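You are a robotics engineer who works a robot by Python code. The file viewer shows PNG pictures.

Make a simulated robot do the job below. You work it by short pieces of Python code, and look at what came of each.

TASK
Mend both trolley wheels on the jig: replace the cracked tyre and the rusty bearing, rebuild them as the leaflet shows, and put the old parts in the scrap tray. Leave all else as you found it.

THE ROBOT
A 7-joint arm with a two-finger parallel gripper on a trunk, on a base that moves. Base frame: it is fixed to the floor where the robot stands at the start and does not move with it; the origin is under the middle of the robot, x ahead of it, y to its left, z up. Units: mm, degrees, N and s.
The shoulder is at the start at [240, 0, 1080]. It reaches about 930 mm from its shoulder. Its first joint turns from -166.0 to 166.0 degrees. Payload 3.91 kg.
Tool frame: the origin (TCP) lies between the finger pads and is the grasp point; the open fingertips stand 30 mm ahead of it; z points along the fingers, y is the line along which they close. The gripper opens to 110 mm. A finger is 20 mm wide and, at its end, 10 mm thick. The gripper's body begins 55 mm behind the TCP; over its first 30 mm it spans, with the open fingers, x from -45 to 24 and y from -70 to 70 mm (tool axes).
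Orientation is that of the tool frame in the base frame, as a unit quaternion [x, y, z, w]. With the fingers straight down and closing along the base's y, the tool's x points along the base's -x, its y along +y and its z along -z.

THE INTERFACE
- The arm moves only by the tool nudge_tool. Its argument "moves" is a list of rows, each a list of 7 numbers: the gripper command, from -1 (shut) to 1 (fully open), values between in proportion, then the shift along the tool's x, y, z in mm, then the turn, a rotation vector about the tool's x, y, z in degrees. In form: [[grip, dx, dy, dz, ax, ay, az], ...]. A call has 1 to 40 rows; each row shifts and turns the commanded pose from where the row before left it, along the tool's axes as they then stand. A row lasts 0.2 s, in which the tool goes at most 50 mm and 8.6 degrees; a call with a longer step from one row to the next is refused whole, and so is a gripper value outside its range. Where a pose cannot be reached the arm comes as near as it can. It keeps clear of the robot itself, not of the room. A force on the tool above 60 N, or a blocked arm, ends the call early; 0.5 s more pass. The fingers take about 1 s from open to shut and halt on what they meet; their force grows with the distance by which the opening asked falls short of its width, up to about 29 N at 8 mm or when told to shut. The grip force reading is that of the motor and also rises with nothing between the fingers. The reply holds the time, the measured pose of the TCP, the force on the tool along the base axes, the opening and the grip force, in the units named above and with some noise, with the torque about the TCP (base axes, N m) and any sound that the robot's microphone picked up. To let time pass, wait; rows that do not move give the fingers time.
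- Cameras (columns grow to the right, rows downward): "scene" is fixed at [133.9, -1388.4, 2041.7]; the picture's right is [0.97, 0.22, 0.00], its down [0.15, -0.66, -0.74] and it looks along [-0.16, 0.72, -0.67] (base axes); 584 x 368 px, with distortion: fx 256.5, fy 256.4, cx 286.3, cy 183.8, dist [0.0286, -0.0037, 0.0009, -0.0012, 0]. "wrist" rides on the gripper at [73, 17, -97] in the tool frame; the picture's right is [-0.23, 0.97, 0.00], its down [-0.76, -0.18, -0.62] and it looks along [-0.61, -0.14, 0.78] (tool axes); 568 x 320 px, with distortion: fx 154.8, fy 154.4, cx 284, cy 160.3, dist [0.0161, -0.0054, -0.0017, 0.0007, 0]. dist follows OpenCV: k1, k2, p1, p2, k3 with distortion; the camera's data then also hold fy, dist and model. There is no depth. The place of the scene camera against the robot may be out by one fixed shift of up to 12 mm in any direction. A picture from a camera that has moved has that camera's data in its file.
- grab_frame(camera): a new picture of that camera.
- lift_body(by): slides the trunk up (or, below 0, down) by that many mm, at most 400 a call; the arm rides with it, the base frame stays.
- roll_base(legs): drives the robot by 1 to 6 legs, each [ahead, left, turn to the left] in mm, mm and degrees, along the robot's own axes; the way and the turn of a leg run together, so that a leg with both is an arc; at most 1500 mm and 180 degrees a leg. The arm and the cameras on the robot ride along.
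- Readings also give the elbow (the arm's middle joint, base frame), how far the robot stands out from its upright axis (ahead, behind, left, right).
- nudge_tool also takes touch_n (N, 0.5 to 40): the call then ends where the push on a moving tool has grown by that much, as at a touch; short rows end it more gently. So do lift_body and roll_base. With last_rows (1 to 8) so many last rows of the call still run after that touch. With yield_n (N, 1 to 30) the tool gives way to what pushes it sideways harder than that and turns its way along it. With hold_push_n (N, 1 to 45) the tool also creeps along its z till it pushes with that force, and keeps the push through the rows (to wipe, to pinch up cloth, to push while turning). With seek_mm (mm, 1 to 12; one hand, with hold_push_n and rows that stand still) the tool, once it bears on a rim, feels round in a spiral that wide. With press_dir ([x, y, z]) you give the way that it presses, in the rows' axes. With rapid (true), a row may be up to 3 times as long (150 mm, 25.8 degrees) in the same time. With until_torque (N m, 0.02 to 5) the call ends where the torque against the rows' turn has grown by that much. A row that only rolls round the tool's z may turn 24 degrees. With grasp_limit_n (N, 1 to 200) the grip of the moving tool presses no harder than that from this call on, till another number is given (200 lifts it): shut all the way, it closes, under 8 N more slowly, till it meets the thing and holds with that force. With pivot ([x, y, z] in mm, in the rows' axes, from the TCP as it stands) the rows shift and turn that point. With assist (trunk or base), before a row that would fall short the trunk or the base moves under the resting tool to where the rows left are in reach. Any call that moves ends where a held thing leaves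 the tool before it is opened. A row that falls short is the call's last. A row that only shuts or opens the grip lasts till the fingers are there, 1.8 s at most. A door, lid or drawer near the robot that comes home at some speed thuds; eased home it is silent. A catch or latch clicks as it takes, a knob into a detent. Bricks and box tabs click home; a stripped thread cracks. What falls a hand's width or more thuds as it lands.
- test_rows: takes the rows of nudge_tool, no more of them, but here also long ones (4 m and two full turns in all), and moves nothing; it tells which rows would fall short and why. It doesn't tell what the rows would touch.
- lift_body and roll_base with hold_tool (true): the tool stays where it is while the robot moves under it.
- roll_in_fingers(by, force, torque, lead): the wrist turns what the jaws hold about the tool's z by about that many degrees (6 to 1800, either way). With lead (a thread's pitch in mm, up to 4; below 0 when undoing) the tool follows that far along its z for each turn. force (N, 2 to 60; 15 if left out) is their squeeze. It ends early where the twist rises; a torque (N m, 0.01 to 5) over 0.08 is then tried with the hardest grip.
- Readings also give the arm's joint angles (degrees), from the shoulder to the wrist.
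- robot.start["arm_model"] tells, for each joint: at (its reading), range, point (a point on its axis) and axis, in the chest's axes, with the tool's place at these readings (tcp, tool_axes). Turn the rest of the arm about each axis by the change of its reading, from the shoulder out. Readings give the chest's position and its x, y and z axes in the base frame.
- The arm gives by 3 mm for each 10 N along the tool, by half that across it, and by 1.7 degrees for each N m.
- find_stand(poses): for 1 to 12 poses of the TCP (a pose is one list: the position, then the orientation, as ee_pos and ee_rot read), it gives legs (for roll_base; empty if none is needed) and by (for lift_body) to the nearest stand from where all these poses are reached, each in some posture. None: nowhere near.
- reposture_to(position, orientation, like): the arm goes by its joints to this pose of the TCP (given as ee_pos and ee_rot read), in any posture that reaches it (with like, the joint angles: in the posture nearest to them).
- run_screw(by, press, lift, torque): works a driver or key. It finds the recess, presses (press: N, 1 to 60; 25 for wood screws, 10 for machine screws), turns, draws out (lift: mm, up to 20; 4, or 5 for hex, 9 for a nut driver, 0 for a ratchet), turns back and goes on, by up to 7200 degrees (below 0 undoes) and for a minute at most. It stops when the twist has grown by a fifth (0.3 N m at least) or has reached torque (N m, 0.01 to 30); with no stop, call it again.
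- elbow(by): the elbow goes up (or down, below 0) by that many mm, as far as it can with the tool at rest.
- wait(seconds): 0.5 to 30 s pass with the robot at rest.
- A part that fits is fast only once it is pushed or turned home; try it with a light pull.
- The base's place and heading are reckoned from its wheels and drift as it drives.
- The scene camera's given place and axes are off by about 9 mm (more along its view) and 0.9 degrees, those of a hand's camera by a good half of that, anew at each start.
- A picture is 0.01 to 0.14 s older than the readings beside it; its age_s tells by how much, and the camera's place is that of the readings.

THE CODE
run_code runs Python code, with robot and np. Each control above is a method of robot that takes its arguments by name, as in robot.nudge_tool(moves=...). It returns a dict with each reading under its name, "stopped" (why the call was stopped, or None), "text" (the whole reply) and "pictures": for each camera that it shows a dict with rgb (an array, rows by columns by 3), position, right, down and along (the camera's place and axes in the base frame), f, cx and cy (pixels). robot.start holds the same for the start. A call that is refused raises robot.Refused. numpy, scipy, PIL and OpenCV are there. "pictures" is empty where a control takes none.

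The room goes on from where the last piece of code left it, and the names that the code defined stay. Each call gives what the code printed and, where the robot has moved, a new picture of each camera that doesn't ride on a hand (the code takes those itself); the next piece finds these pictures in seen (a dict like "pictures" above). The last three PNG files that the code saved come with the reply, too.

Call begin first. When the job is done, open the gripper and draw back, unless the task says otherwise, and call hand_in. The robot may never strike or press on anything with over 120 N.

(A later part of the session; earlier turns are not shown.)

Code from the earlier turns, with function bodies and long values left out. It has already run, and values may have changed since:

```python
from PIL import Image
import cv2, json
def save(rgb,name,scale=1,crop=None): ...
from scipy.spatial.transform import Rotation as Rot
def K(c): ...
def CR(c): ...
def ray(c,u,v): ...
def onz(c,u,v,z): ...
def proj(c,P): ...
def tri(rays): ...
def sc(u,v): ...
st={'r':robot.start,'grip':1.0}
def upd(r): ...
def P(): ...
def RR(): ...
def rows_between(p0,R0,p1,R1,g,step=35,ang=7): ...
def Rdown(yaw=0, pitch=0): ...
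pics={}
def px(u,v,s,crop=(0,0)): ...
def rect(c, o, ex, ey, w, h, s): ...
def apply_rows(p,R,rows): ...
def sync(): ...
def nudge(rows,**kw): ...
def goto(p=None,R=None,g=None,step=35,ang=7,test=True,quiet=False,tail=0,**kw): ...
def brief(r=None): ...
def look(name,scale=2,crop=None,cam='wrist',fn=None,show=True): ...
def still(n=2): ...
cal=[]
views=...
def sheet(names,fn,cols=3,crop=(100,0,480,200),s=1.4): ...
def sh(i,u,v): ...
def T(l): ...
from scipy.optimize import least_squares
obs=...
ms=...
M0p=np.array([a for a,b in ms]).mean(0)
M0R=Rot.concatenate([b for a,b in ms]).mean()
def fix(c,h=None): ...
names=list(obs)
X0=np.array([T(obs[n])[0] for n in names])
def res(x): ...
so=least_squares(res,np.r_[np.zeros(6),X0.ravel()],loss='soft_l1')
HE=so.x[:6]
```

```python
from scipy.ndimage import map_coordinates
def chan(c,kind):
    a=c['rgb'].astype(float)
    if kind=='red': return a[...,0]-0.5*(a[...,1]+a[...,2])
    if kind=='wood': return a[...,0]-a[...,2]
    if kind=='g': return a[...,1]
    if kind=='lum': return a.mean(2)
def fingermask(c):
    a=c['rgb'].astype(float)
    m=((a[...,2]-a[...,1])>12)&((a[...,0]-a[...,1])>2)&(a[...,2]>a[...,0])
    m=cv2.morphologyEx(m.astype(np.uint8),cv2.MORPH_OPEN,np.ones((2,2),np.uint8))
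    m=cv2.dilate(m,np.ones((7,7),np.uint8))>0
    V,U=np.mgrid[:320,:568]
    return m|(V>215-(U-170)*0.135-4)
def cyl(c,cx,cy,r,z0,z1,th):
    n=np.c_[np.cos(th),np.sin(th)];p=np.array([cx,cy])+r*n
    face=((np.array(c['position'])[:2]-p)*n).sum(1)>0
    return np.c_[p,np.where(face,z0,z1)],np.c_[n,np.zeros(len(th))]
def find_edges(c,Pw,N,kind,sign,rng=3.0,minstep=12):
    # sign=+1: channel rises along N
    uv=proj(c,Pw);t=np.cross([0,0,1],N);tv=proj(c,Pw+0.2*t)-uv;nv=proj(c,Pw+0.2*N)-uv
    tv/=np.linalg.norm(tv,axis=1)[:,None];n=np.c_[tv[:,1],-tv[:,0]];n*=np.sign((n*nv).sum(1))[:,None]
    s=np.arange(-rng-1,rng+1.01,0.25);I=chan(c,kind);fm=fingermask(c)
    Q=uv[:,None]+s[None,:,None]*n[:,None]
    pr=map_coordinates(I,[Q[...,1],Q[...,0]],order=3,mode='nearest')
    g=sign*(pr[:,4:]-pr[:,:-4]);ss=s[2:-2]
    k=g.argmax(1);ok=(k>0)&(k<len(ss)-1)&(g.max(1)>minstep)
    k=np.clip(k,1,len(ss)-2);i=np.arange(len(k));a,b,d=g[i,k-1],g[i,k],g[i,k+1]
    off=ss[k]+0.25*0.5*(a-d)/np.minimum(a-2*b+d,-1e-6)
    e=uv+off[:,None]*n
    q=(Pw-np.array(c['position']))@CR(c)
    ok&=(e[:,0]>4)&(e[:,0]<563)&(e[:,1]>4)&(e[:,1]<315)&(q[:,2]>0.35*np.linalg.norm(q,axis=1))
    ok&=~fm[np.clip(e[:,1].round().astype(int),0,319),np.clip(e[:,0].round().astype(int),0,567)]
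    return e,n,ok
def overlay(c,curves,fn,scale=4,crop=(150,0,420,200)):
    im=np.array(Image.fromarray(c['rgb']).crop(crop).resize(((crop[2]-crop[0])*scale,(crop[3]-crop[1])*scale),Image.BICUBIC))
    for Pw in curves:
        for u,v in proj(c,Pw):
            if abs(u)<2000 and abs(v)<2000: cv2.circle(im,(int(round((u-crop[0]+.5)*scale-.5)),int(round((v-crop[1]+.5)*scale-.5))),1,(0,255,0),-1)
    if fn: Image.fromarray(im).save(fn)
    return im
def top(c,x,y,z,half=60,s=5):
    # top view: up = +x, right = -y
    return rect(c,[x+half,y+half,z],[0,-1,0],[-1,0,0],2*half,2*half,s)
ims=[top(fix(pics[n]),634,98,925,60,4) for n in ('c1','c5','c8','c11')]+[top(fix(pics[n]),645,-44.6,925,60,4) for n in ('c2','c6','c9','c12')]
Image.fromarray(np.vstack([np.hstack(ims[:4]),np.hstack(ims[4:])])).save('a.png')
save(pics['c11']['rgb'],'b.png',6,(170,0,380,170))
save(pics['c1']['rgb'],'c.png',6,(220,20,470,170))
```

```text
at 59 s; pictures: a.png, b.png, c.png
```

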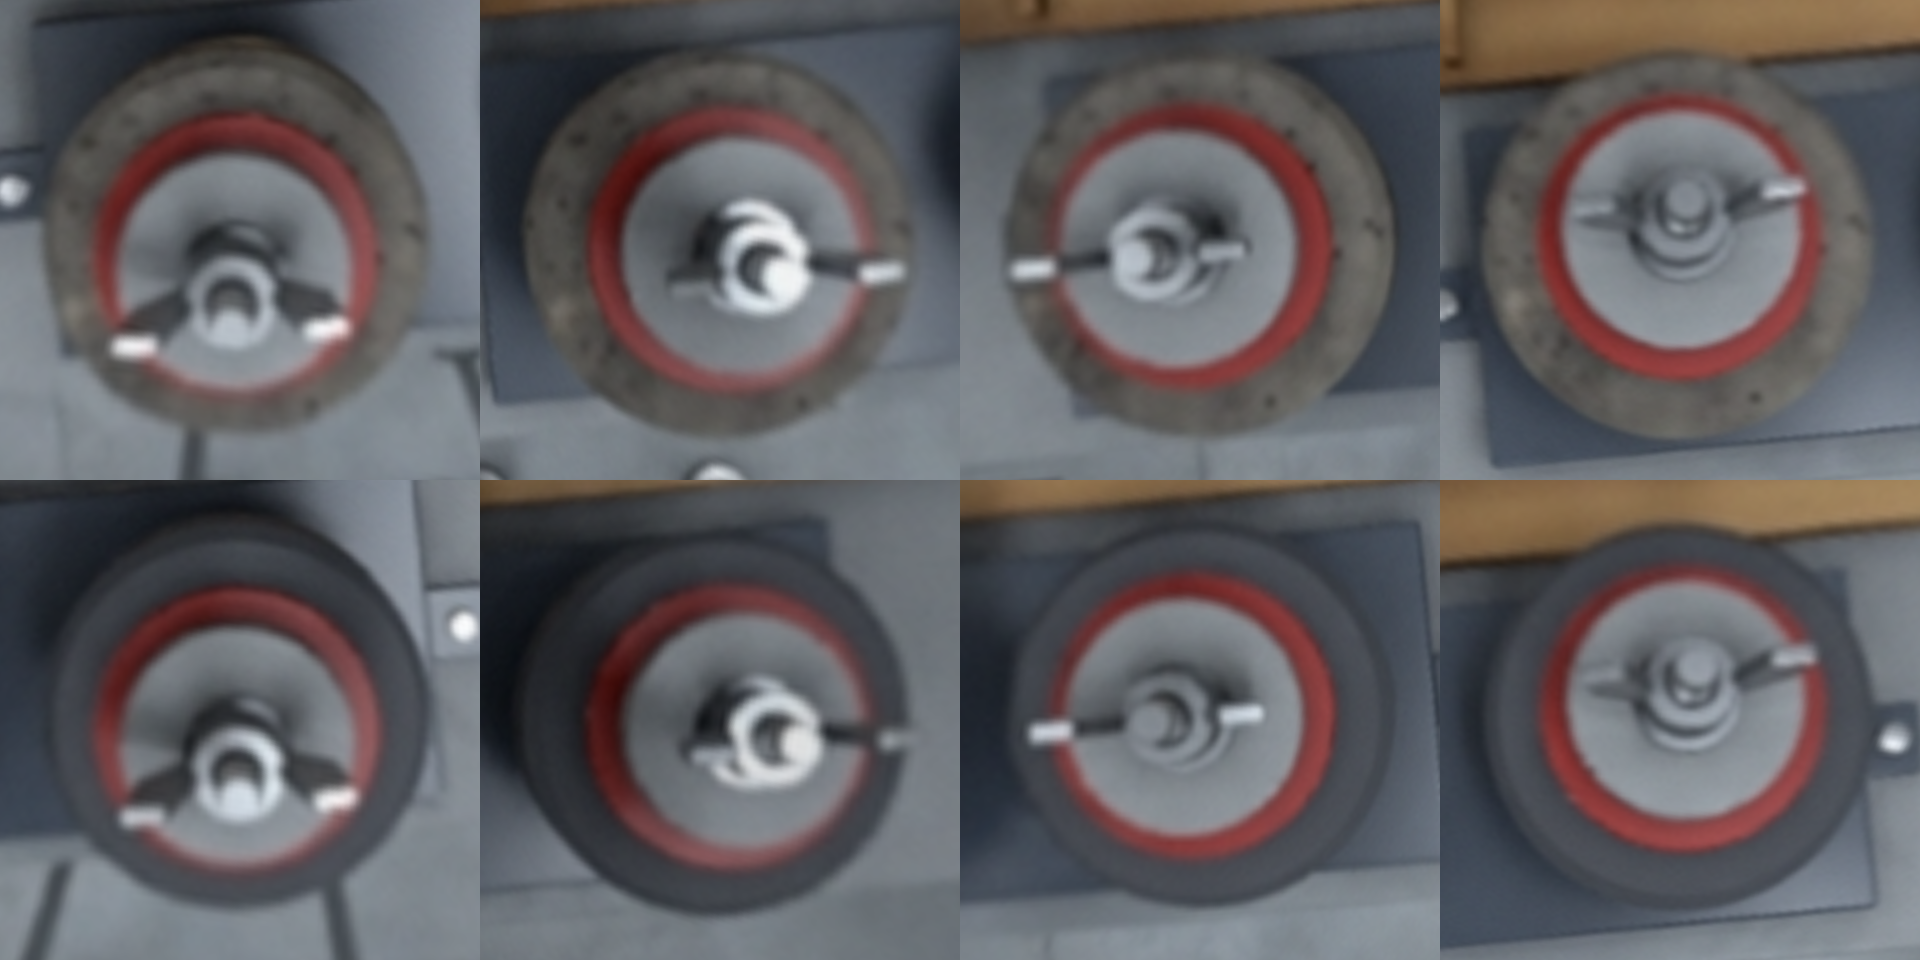

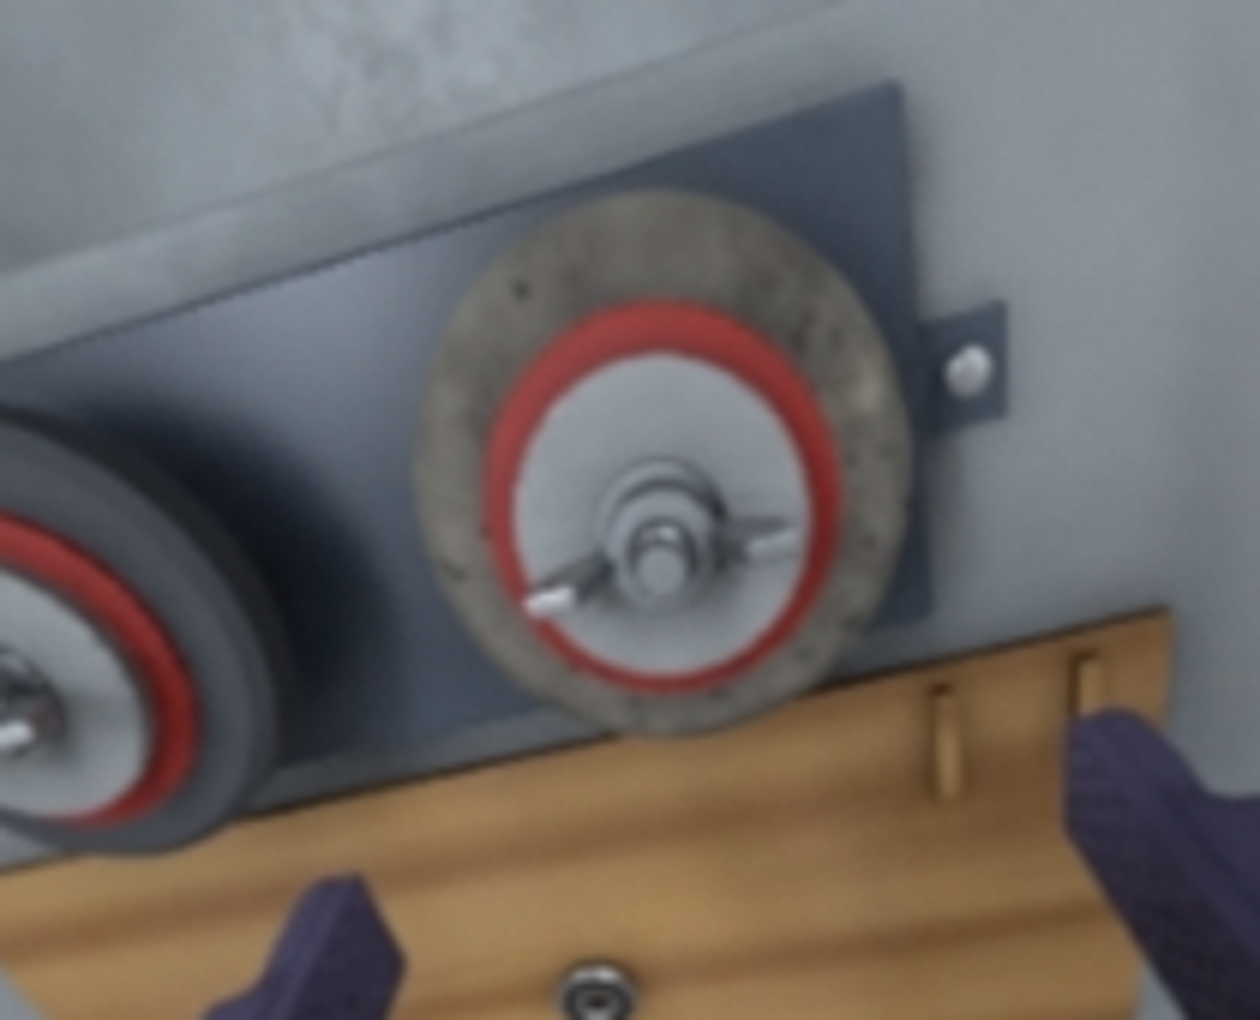

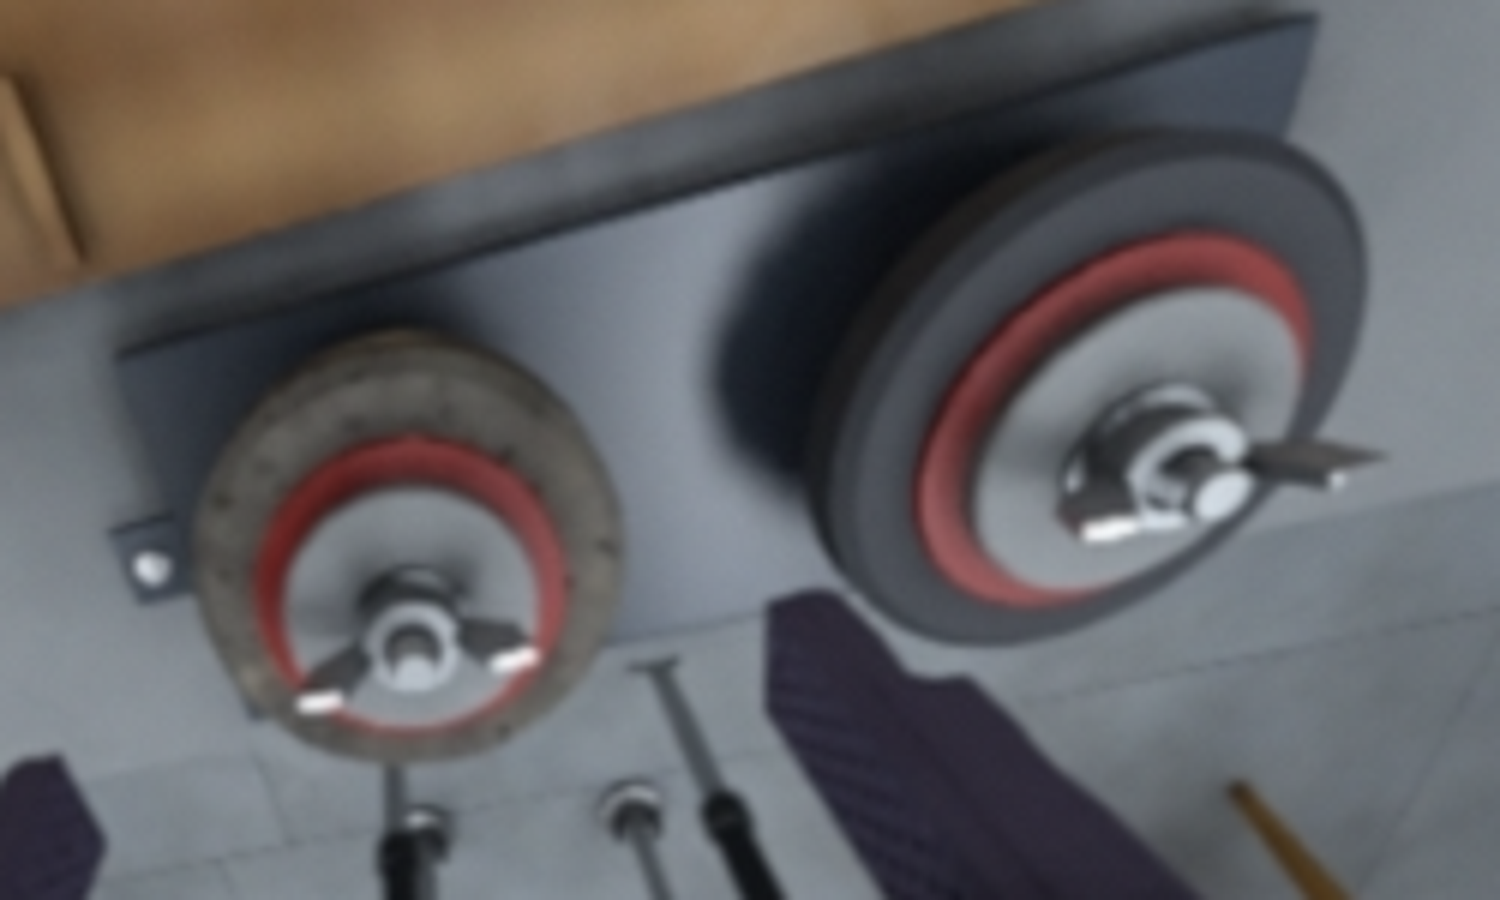

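```python
th=np.radians(np.arange(0,360,7.5))
# geometry: xA,yA,xB,yB,rf,zf0,zf1,rg,zg0,zg1, board cx,cy,yaw,hx,hy,zb0,zb1
G=np.array([633.8,98.2,645,-44.6,35,921,924,28,927,933, 787,41,5.2,78,197,862,867.])
def board(c,G):
    cx,cy,yaw,hx,hy,z0,z1=G[10:17];a=np.radians(yaw);ex=np.array([np.cos(a),np.sin(a)]);ey=np.array([-ex[1],ex[0]])
    Ps=[];Ns=[]
    for n,t,h,l,k in((ex,ey,hx,hy,24),(-ex,ey,hx,hy,24),(ey,ex,hy,hx,12),(-ey,ex,hy,hx,12)):
        p=np.array([cx,cy])+n*h+np.linspace(-l+8,l-8,k)[:,None]*t
        face=((np.array(c['position'])[:2]-p)@n)>0
        Ps.append(np.c_[p,np.where(face,z0,z1)]);Ns.append(np.tile([*n,0],(k,1)))
    return np.vstack(Ps),np.vstack(Ns)
def curves(c,G):
    out=[]
    for x,y in (G[0:2],G[2:4]):
        out.append((*cyl(c,x,y,G[4],G[5],G[6],th),'red',-1))
        out.append((*cyl(c,x,y,G[7],G[8],G[9],th),'red',1))
    out.append((*board(c,G),'wood',-1))
    return out
def shifted(c,d):
    e=dict(c);e['position']=np.array(c['position'])+d;return e
def fitall(HE0,G0,D0,wd,iters=3,rng=3):
    x=np.r_[HE0,G0,D0.ravel()];ng=len(G0)
    for it in range(iters):
        E=[]
        for i,n in enumerate(cal):
            c=shifted(fix(pics[n],x[:6]),x[6+ng+3*i:9+ng+3*i])
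            E.append([find_edges(c,Pw,N,k,sg,rng if it==0 else 2,10) for Pw,N,k,sg in curves(c,x[6:6+ng])])
        def res(x):
            out=[]
            for i,n in enumerate(cal):
                c=shifted(fix(pics[n],x[:6]),x[6+ng+3*i:9+ng+3*i])
                for (Pw,N,k,sg),(e,nn_,ok) in zip(curves(c,x[6:6+ng]),E[i]):
                    if ok.any(): out.append(((proj(c,Pw[ok])-e[ok])*nn_[ok]).sum(1))
            return np.concatenate(out+[x[6+ng:]*wd])
        so=least_squares(res,x,loss='soft_l1',f_scale=0.3,max_nfev=15);x=so.x
        print(it,np.median(np.abs(so.fun)),len(so.fun))
    return x[:6],x[6:6+ng],x[6+ng:].reshape(-1,3)
HE1,G1,D1=fitall(HE,G,np.zeros((14,3)),0.5)
print(HE1);print(G1)
for i,n in enumerate(cal):
    c=pics[n];Rt=Rot.from_matrix(CR(c))*M0R.inv();tp_cam=np.array(c['position'])-Rt.apply(M0p)
    print(i,'fit-cam',D1[i],'ee-cam',c['tp']-tp_cam,'cmd-cam',np.array(views[i][0])-tp_cam)
```

```text
0 0.1481589301951176 2528
1 0.1354916742329592 2555
2 0.13598483387326626 2554
[  5.12  -2.32 -61.58  -0.     0.09   0.48]
[632.45  98.45 645.09 -44.69  35.04 988.47 991.25  28.12 993.51 996.81 787.67  39.83   5.01  79.65 199.09 924.99 927.58]
0 fit-cam [-0.66 -0.19 -0.97] ee-cam [-1.3   1.03 -1.49] cmd-cam [-2.7  -1.57  0.71]
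1 fit-cam [-0.05  0.07  0.19] ee-cam [-0.18 -0.01 -0.79] cmd-cam [-2.18  0.29 -0.39]
2 fit-cam [-0.03  0.03  0.08] ee-cam [ 0.46 -0.48  0.87] cmd-cam [-0.64 -0.08 -0.33]
3 fit-cam [ 0.22 -0.46 -0.34] ee-cam [ 0.83 -0.78  0.53] cmd-cam [-0.07 -1.68 -0.47]
4 fit-cam [-0.16 -0.1   0.87] ee-cam [-1.6  -0.59  0.55] cmd-cam [-0.9  -0.99  0.45]
5 fit-cam [-0.42  0.76 -0.64] ee-cam [-1.15 -0.29 -1.  ] cmd-cam [-0.65 -1.09 -0.1 ]
6 fit-cam [0.91 0.23 0.24] ee-cam [ 0.21  0.11 -0.16] cmd-cam [ 0.71 -1.29  2.44]
7 fit-cam [0.14 0.23 0.26] ee-cam [-0.8   0.67  0.32] cmd-cam [-0.5   0.77  0.22]
8 fit-cam [ 0.45 -0.35  0.31] ee-cam [-0.58 -0.45  1.27] cmd-cam [ 0.02  0.85 -0.13]
9 fit-cam [-0.38  0.05  0.32] ee-cam [-0.7  -0.88  1.4 ] cmd-cam [-0.2  -2.08 -0.6 ]
10 fit-cam [ 0.09  0.48 -1.28] ee-cam [-0.73  1.12 -1.62] cmd-cam [ 0.17  0.12 -2.02]
11 fit-cam [-0.15 -0.6   0.2 ] ee-cam [-1.55 -0.61 -0.26] cmd-cam [-0.85 -1.51 -1.06]
12 fit-cam [-0.34 -0.29 -0.42] ee-cam [-1.09 -0.6   0.46] cmd-cam [ 0.51 -1.3   0.16]
13 fit-cam [0.9  0.22 0.18] ee-cam [ 0.75 -0.06 -0.11] cmd-cam [ 0.45 -0.46 -1.91]
at 59 s; pictures: none, as the robot has not moved
```

```python
def fix(c,h=None):
    h=HE if h is None else h
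    Rc=Rot.from_matrix(CR(c)); Rt=Rc*M0R.inv(); tp=np.array(c['position'])-Rt.apply(M0p)
    if 'tp' in c:
        tp=0.5*(tp+c['tp']); Rt=Rot.concatenate([Rt,c['tR']]).mean()
    Rn=(Rt*M0R*Rot.from_rotvec(np.radians(h[3:6]))).as_matrix()
    d=dict(c); d['position']=tp+Rt.apply(M0p+h[:3]); d['right'],d['down'],d['along']=Rn.T; d['TP']=tp; d['TR']=Rt
    return d
def fitall(HE0,G0,D0,wd,iters=3,rng=3,wz=5):
    x=np.r_[HE0,G0,D0.ravel()];ng=len(G0)
    for it in range(iters):
        E=[]
        for i,n in enumerate(cal):
            c=shifted(fix(pics[n],x[:6]),x[6+ng+3*i:9+ng+3*i])
            E.append([find_edges(c,Pw,N,k,sg,rng if it==0 else 2,10) for Pw,N,k,sg in curves(c,x[6:6+ng])])
        def res(x):
            out=[]
            for i,n in enumerate(cal):
                c=shifted(fix(pics[n],x[:6]),x[6+ng+3*i:9+ng+3*i])
                for (Pw,N,k,sg),(e,nn_,ok) in zip(curves(c,x[6:6+ng]),E[i]):
                    if ok.any(): out.append(((proj(c,Pw[ok])-e[ok])*nn_[ok]).sum(1))
            return np.concatenate(out+[x[6+ng:]*wd,[(x[2]-HE0[2])*wz]])
        so=least_squares(res,x,loss='soft_l1',f_scale=0.3,max_nfev=15);x=so.x
        print(it,np.median(np.abs(so.fun)),len(so.fun))
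    return x[:6],x[6:6+ng],x[6+ng:].reshape(-1,3)
h0=HE1.copy();h0[2]=0;g0=G1.copy();g0[[5,6,8,9,15,16]]-=61.58
HE1,G1,D1=fitall(h0,g0,np.zeros((14,3)),0.5,2)
print(HE1);print(G1);print(D1.std(0))
HE=HE1
# finger model overlay in tool frame
c=fix(pics['c3'])
def tool2w(c,q): return c['TP']+c['TR'].apply(q)
fing=[]
for sy in (-1,1):
    L=[[x,sy*55,30] for x in np.linspace(-10,10,11)]+[[sx*10,sy*55,z] for sx in(-1,1) for z in np.linspace(-30,30,16)]+[[10,sy*y,30] for y in np.linspace(55,65,6)]+[[10,sy*65,z] for z in np.linspace(10,30,6)]
    fing.append(tool2w(c,np.array(L,float)))
overlay(c,fing,'a.png',7,(190,100,410,210));
```

```text
0 0.13506243680058067 2568
1 0.13467720283208157 2558
[ 5.09 -2.53  0.   -0.    0.15  0.42]
[632.01  98.38 644.83 -44.73  35.02 927.02 929.87  28.1  932.08 935.41 787.21  40.     5.09  79.59 199.04 863.47 866.15]
[0.21 0.35 0.39]
at 59 s; pictures: a.png
```

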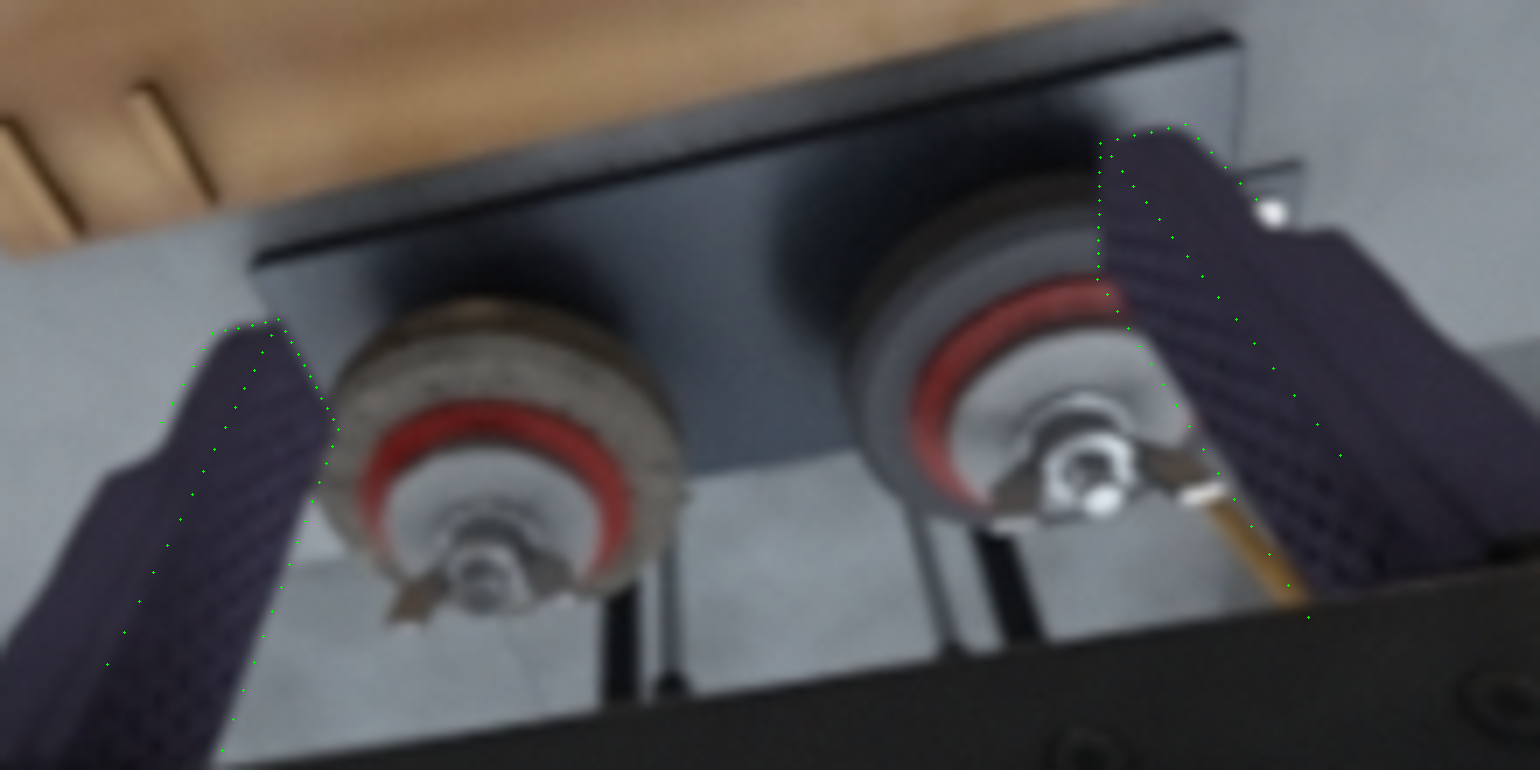

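```python
AX={'A':np.array([632.0,98.4]),'B':np.array([644.8,-44.7])}
goto([800,48,1000],Rdown(-175),quiet=True)
goto([800,48,925],tail=2);look('nb1',show=False)
goto([800,48,1000],Rdown(-85),quiet=True)
goto([800,48,925],tail=2);look('nb2',show=False)
goto([800,48,1000],Rdown(-85),quiet=True)
goto([730,205,1010],Rdown(-85),quiet=True)
goto([730,205,950],tail=2);look('r1',show=False)
save(pics['nb1']['rgb'],'a.png',5,(170,20,410,200))
save(pics['nb2']['rgb'],'b.png',5,(170,20,410,200))
save(pics['r1']['rgb'],'c.png',4,(150,0,480,200))
```

```text
t 61.4 pos [798.5, 48.1, 926.1] cmd [800.0, 48.0, 925.0] yaw -174.6 z [-0.0, 0.004, -1.0] F [0.2, 0.0, 0.1] T [-0.03, -0.03, 0.01] gap 109.9 gf 0.1 stop None
    mean force: [0.2, -0.25, -0.67]
t 65.7 pos [799.6, 50.4, 925.1] cmd [800.0, 48.0, 925.0] yaw -84.7 z [0.001, -0.001, -1.0] F [-1.3, 0.1, 0.3] T [-0.02, 0.03, 0.02] gap 109.9 gf 0.1 stop None
    mean force: [0.44, -0.33, -0.28]
t 69.2 pos [730.7, 206.3, 950.4] cmd [730.0, 205.0, 950.0] yaw -84.7 z [0.001, 0.001, -1.0] F [-1.1, 0.3, -0.5] T [0.0, 0.0, -0.01] gap 109.9 gf 0.0 stop None
    mean force: [0.4, -0.07, -0.47]
at 69 s; pictures: scene, a.png, b.png, c.png
```

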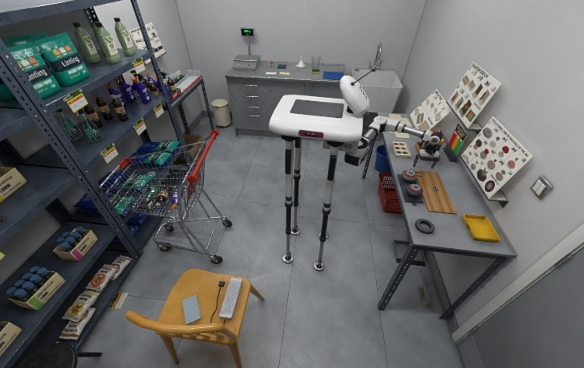

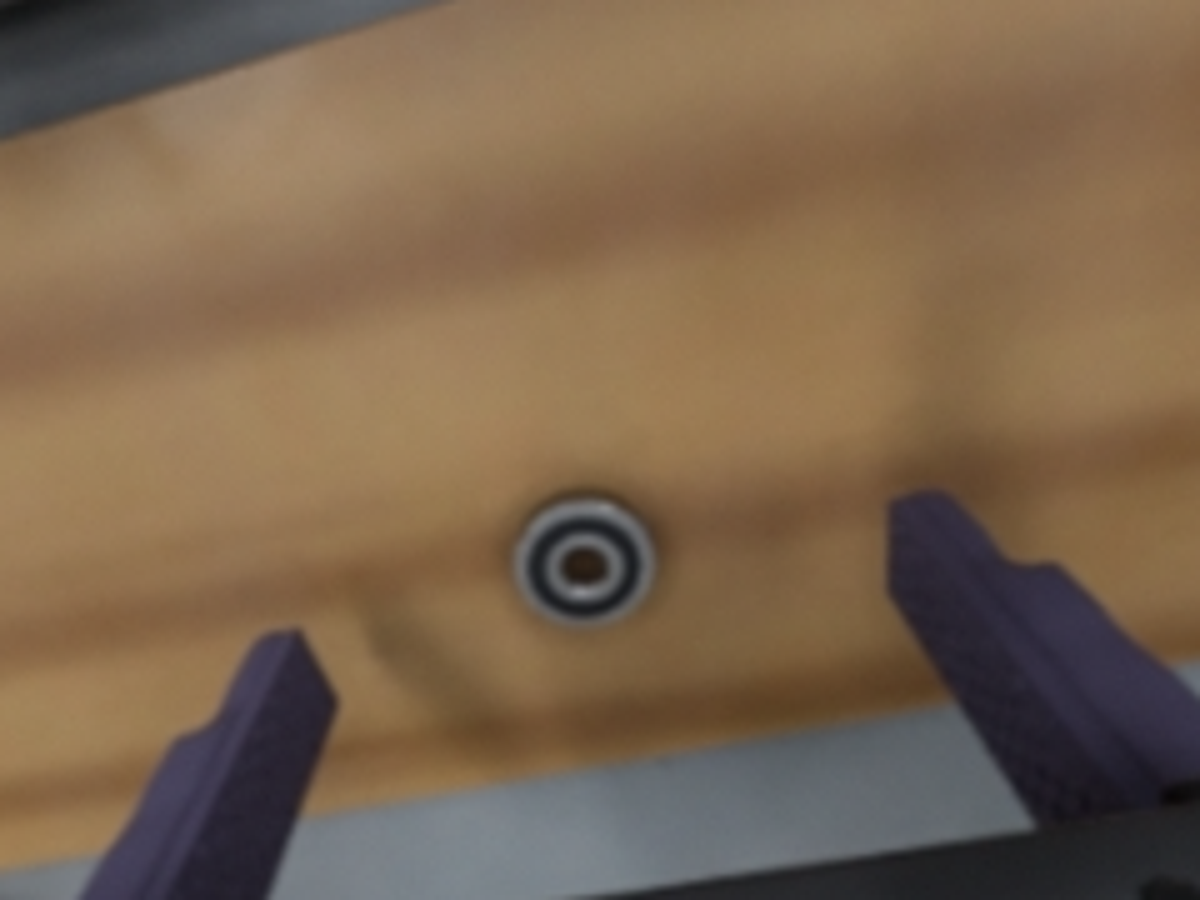

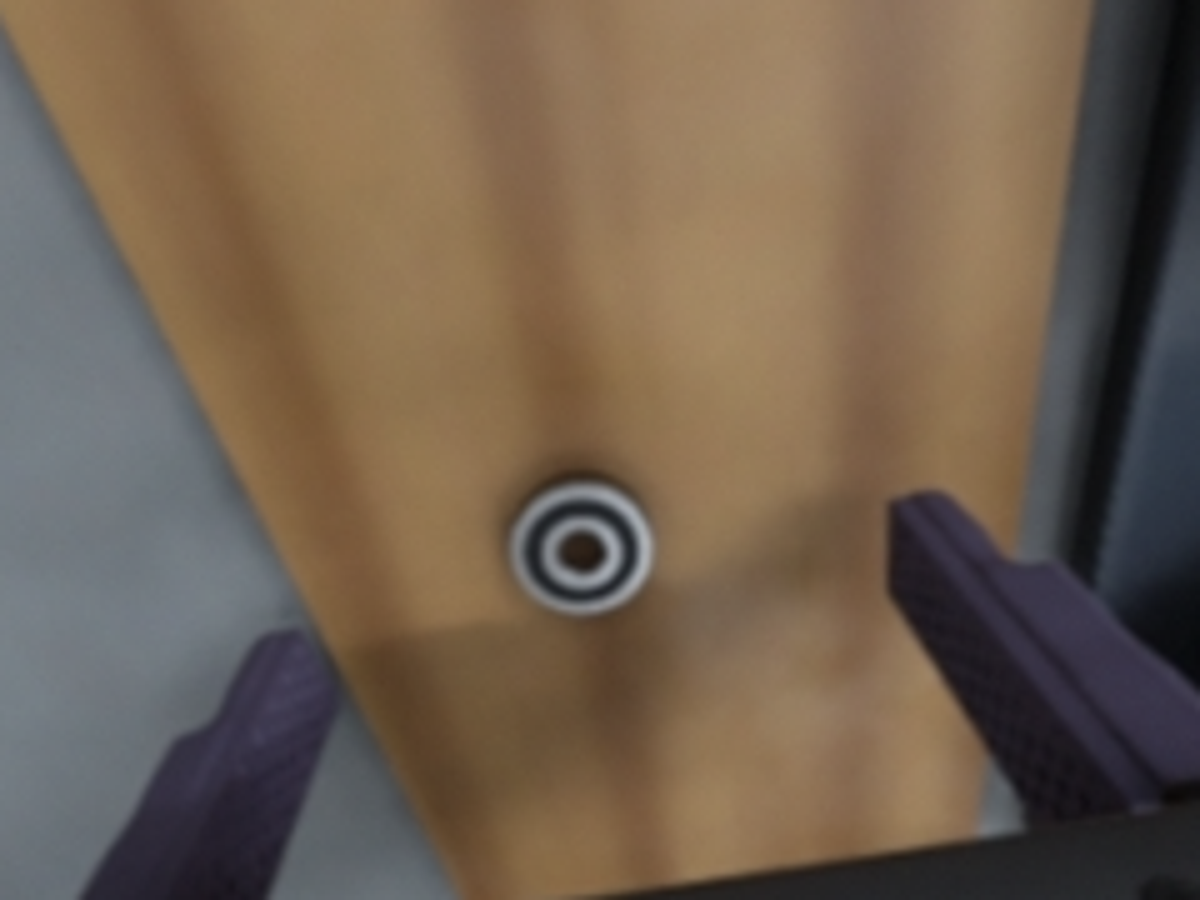

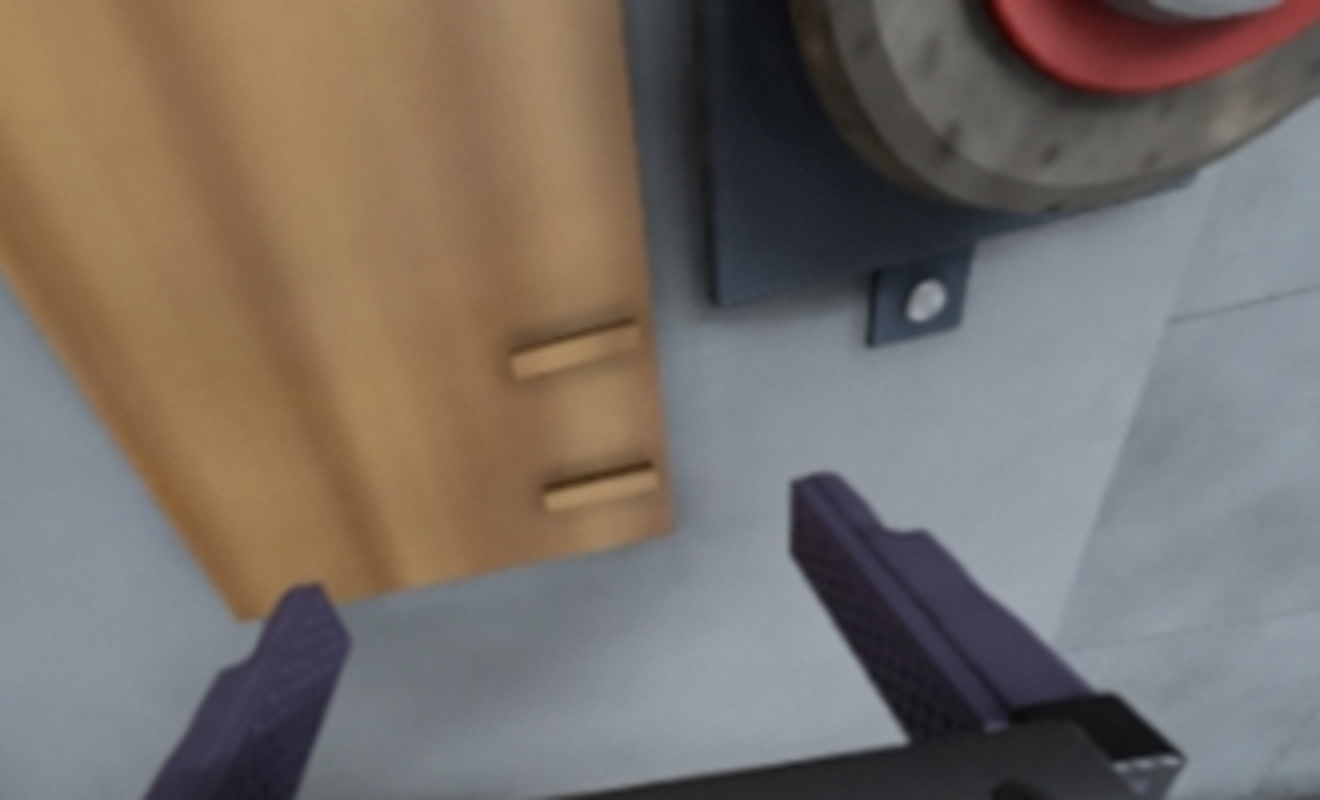

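```python
import time
goto([780,140,960],g=-1,tail=3)
goto([780,140,908],tail=2)
r=goto([780,140,888],step=1,touch_n=2)
upd(robot.wait(seconds=0.6));brief()
goto([780,140,1020],Rdown(-85),g=1)
goto([640,98,1030],Rdown(-175))
print(robot.test_rows(moves=rows_between(st['cp'],st['cR'],np.array([612,98,975.]),Rdown(-175,-35),1)))
```

```text
t 70.5 pos [781.5, 141.3, 960.2] cmd [780.0, 140.0, 960.0] yaw -84.6 z [0.003, 0.003, -1.0] F [0.1, -0.9, -1.1] T [-0.02, 0.01, 0.0] gap 0.0 gf 19.9 stop None
    mean force: [0.38, -0.04, -0.05]
t 71.4 pos [780.0, 140.2, 908.0] cmd [780.0, 140.0, 908.0] yaw -84.6 z [0.006, 0.003, -1.0] F [-0.3, -0.6, -0.7] T [0.04, 0.01, 0.01] gap 0.0 gf 19.9 stop None
    mean force: [0.26, -0.1, -0.18]
t 74.6 pos [778.8, 140.8, 898.4] cmd [778.8, 140.8, 898.4] yaw -84.6 z [0.003, 0.003, -1.0] F [0.3, -0.1, 0.3] T [-0.03, 0.0, 0.0] gap 0.0 gf 20.3 stop stopped in row 13: the force on the tool changed by as much as was asked; the commanded pose now lies on the row's line, as far along as the tool got
    stopped in row 13: the force on the tool changed by as much as was asked; the commanded pose now lies on the row's line, as far along as the tool got
t 75.2 pos [780.7, 140.3, 896.5] cmd [778.8, 140.8, 898.4] yaw -84.6 z [0.003, 0.003, -1.0] F [-0.1, 0.2, 0.0] T [0.01, 0.0, -0.01] gap 0.0 gf 20.2 stop None
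    mean force: [0.21, 0.38, 0.01]
t 76.4 pos [780.8, 140.9, 1020.0] cmd [780.0, 140.0, 1020.0] yaw -85.2 z [-0.001, 0.001, -1.0] F [0.3, 0.3, -0.5] T [0.02, -0.01, 0.0] gap 109.9 gf 0.1 stop None
t 79.4 pos [639.4, 99.4, 1031.3] cmd [640.0, 98.0, 1030.0] yaw -175.3 z [0.002, 0.002, -1.0] F [0.7, -0.7, 0.3] T [-0.01, 0.0, 0.01] gap 109.9 gf 0.0 stop None
{'stopped': None, 'text': 'every row is in reach', 'every row is in reach': '', 'pictures': {}}
at 79 s; pictures: scene
```

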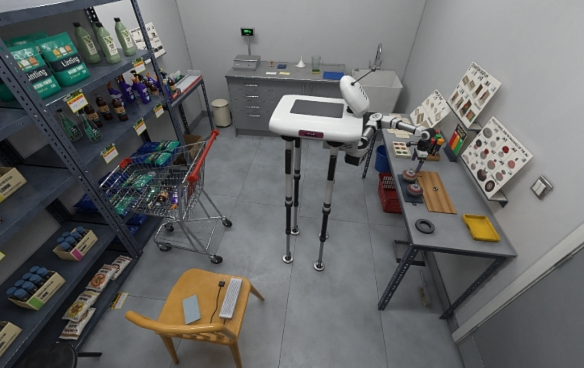

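```python
tr=np.array([fix(pics[n])['TP']+D1[i] for i,n in enumerate(cal)]);cm=np.array([v[0] for v in views],float)
print('true-cmd',(tr-cm).mean(0),(tr-cm).std(0)); ee=np.array([pics[n]['tp'] for n in cal]);print('true-ee',(tr-ee).mean(0),(tr-ee).std(0))
print((tr-cm).round(1).T)
st['var']=1.0
def filt():
    # blend the reading into the tracked commanded pose, in free air only
    if np.linalg.norm(st['r']['contact_force'])>2.5: return
    st['var']+=0.01
    k=st['var']/(st['var']+1.0); st['var']*=(1-k)
    st['cp']=st['cp']+k*(P()-st['cp'])
    st['cR']=st['cR']*Rot.from_rotvec(k*(st['cR'].inv()*RR()).as_rotvec())
import re
def nudge(rows,**kw):
    rows=[[float(x) for x in r_] for r_ in rows]
    r=upd(robot.nudge_tool(moves=rows,**kw)); st['grip']=rows[-1][0]
    if any(k in kw for k in ('yield_n','hold_push_n','seek_mm')): sync(); st['var']=1.0
    elif r['stopped']:
        m_=re.search(r'row (\d+)',r['stopped'])
        if m_ and "row's line" in r['stopped'] and 'last_rows' not in kw:
            k=int(m_.group(1)); p0,R0=apply_rows(st['cp'],st['cR'],rows[:k-1]); p1,R1=apply_rows(p0,R0,rows[k-1:k])
            d=p1-p0
            if np.linalg.norm(d)>1e-6 and np.linalg.norm(rows[k-1][4:])<0.2:
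                d/=np.linalg.norm(d); st['cp']=p0+d*((P()-p0)@d); st['cR']=R0; st['var']=max(st['var'],0.3)
            else: sync(); st['var']=1.0
        else: sync(); st['var']=1.0
    else:
        st['cp'],st['cR']=apply_rows(st['cp'],st['cR'],rows); filt()
    return r
goto([612,98,975.],Rdown(-175,-35),tail=2);look('sA1',show=False)
goto([605,96,950.],Rdown(-175,-50),tail=2);look('sA2',show=False)
save(pics['sA1']['rgb'],'a.png',5,(150,0,430,200))
save(pics['sA2']['rgb'],'b.png',5,(150,0,430,200))
```

```text
true-cmd [0.23 0.66 0.23] [0.83 0.87 1.09]
true-ee [0.27 0.08 0.02] [0.42 0.55 0.65]
[[ 2.   2.   0.7  0.4  0.3 -0.2 -0.2  0.3 -0.  -0.4 -0.5  0.  -1.2  0.1]
 [ 1.4 -0.3  0.   1.2  0.6  1.8  1.3 -0.4 -1.2  2.1  0.3  0.8  0.8  0.8]
 [-1.6  0.7  0.7  0.2  0.5 -0.5 -2.2  0.2  0.4  1.   0.9  1.3 -0.4  2.1]]
t 81.1 pos [613.4, 98.2, 975.2] cmd [612.7, 98.1, 975.1] yaw -175.2 z [0.567, 0.049, -0.822] F [0.1, -0.1, 0.1] T [0.01, 0.0, 0.03] gap 109.9 gf 0.0 stop None
    mean force: [-0.29, -0.22, -0.38]
Traceback (most recent call last):
  File "code21", line 31, in <module>
    goto([605,96,950.],Rdown(-175,-50),tail=2);look('sA2',show=False)
    ~~~~^^^^^^^^^^^^^^^^^^^^^^^^^^^^^^^^^^^^^^
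  File "code12", line 24, in goto
    if ws: raise RuntimeError('short: '+t['text'])
           ^^^^^^^^^^^^^^^^^^^^^^^^^^^^^^^^^^^^^^^
RuntimeError: short: would fall short: row 1, 2, 3 (row 1: joint 4 at its end (1 is at the shoulder); short by 7.0 mm and 4.0 degrees; the last pose is in reach with the trunk moved by -200.0 mm; with assist the robot looks for a place from which the rows are in reach)
at 81 s; pictures: scene
```

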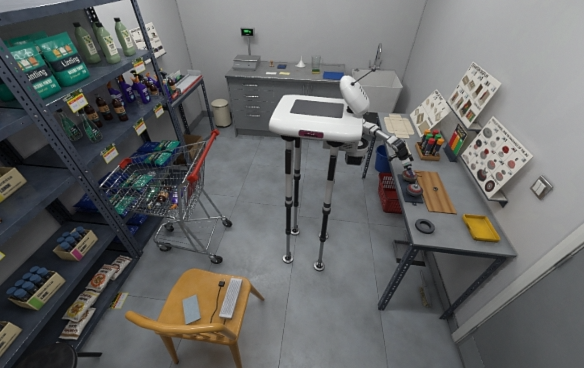

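```python
goto([622,98,1010.],Rdown(-175,-30),quiet=True)
goto([640,-45,1010.],Rdown(-175,-25),quiet=True)
goto([635,-45,965.],Rdown(-175,-25),tail=2);look('sB1',show=False)
save(pics['sA1']['rgb'],'a.png',5,(150,0,430,200))
save(pics['sB1']['rgb'],'b.png',5,(150,0,430,200))
print(st['r']['joint angles'])
```

```text
t 84.4 pos [635.8, -44.9, 965.1] cmd [635.2, -45.0, 965.0] yaw -175.3 z [0.426, 0.035, -0.904] F [-0.8, 1.4, 0.1] T [0.03, -0.04, -0.03] gap 109.9 gf 0.0 stop None
    mean force: [0.0, 0.09, -0.52]
[-61.9, 103.8, 81.4, 138.5, 99.7, 82.2, 95.6]
at 84 s; pictures: scene, a.png, b.png
```

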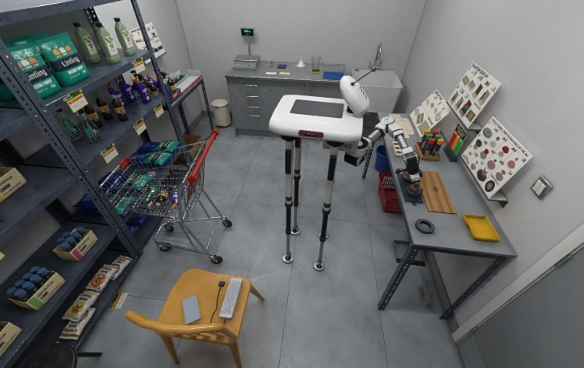

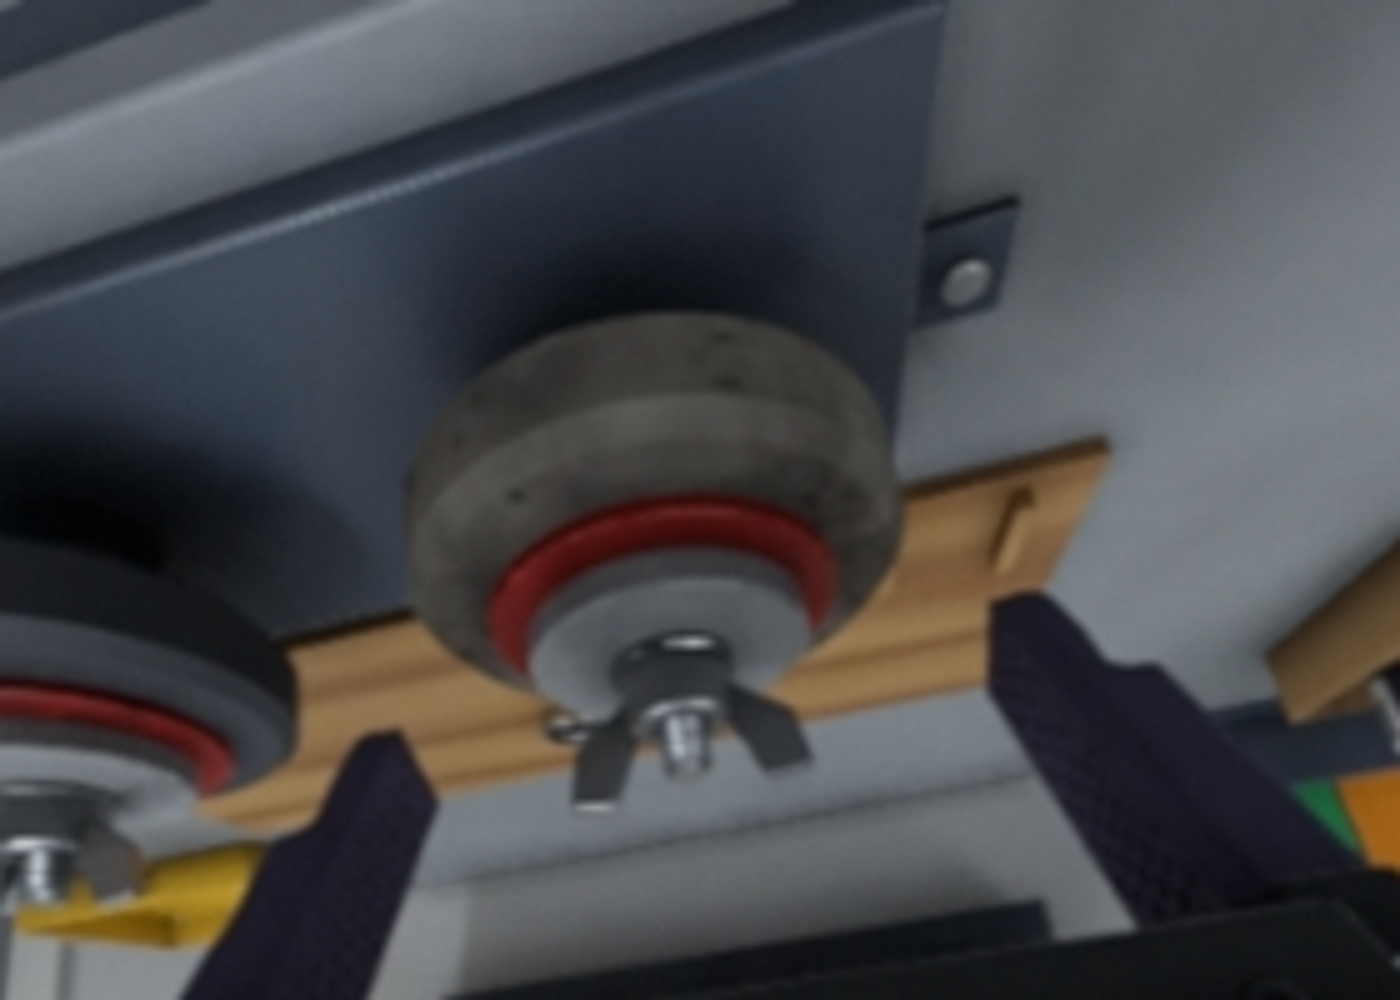

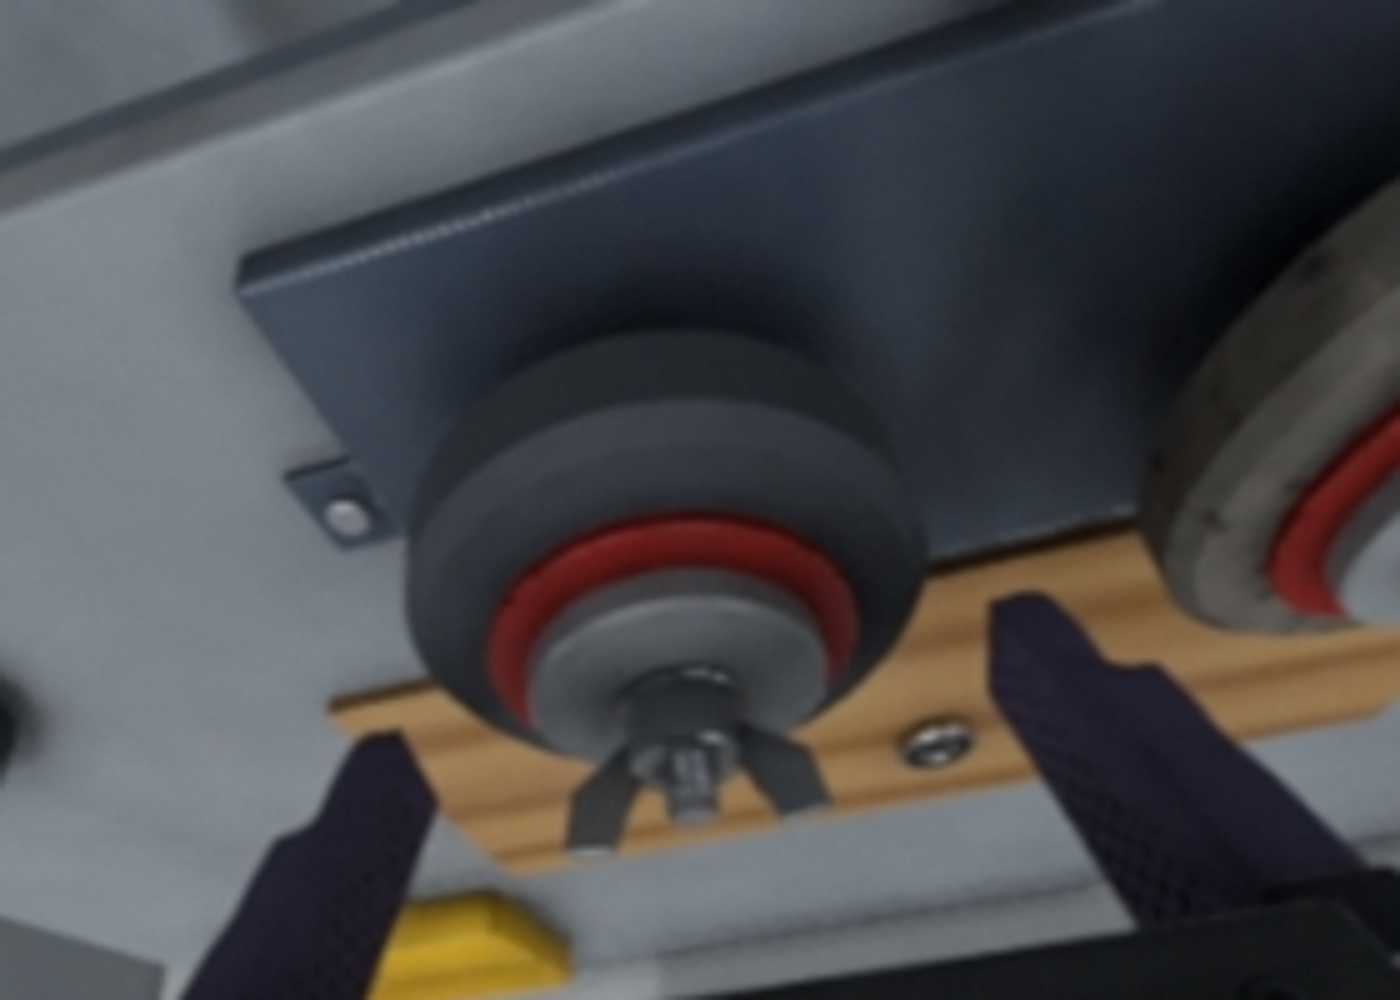

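```python
def side(c,xy,yaw=None,z0=890,z1=975,half=55,s=8,grid=True):
    # vertical plane through xy, facing the camera (or with normal at yaw)
    if yaw is None:
        d=np.array(xy)-np.array(c['position'])[:2]; yaw=np.degrees(np.arctan2(d[1],d[0]))
    a=np.radians(yaw);ex=np.array([np.sin(a),-np.cos(a),0])
    im=rect(c,np.array([*xy,z1])-ex*half,ex,[0,0,-1],2*half,z1-z0,s)
    im=np.ascontiguousarray((255*(im/255.)**0.7).astype(np.uint8))
    if grid:
        for z in range(int(np.ceil(z0/5)*5),int(z1),5):
            v=int((z1-z)*s);cv2.line(im,(0,v),(12,v),(255,255,0),1);cv2.putText(im,str(z),(14,v+4),0,0.4,(255,255,0),1)
            for u in range(-int(half//5*5),int(half)+1,5): cv2.circle(im,(int((half+u)*s),v),1,(0,255,0) if u else (255,0,0),-1)
    return im
Image.fromarray(np.hstack([side(fix(pics['sA1']),AX['A'],5,915,975,40,11),side(fix(pics['sB1']),AX['B'],5,915,975,40,11)])).save('a.png')
def ring(x,y,r,z,n=60):
    t=np.linspace(0,2*np.pi,n,endpoint=False);return np.c_[x+r*np.cos(t),y+r*np.sin(t),np.full(n,z)]
x,y=AX['B']
overlay(fix(pics['sB1']),[ring(x,y,50,919),ring(x,y,50,899),ring(x,y,35,930),ring(x,y,28,937),ring(x,y,12,940,20),ring(x,y,10,950,20),ring(x,y,4,961,10)],'b.png',8,(210,50,360,190));
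```

```text
at 84 s; pictures: a.png, b.png
```

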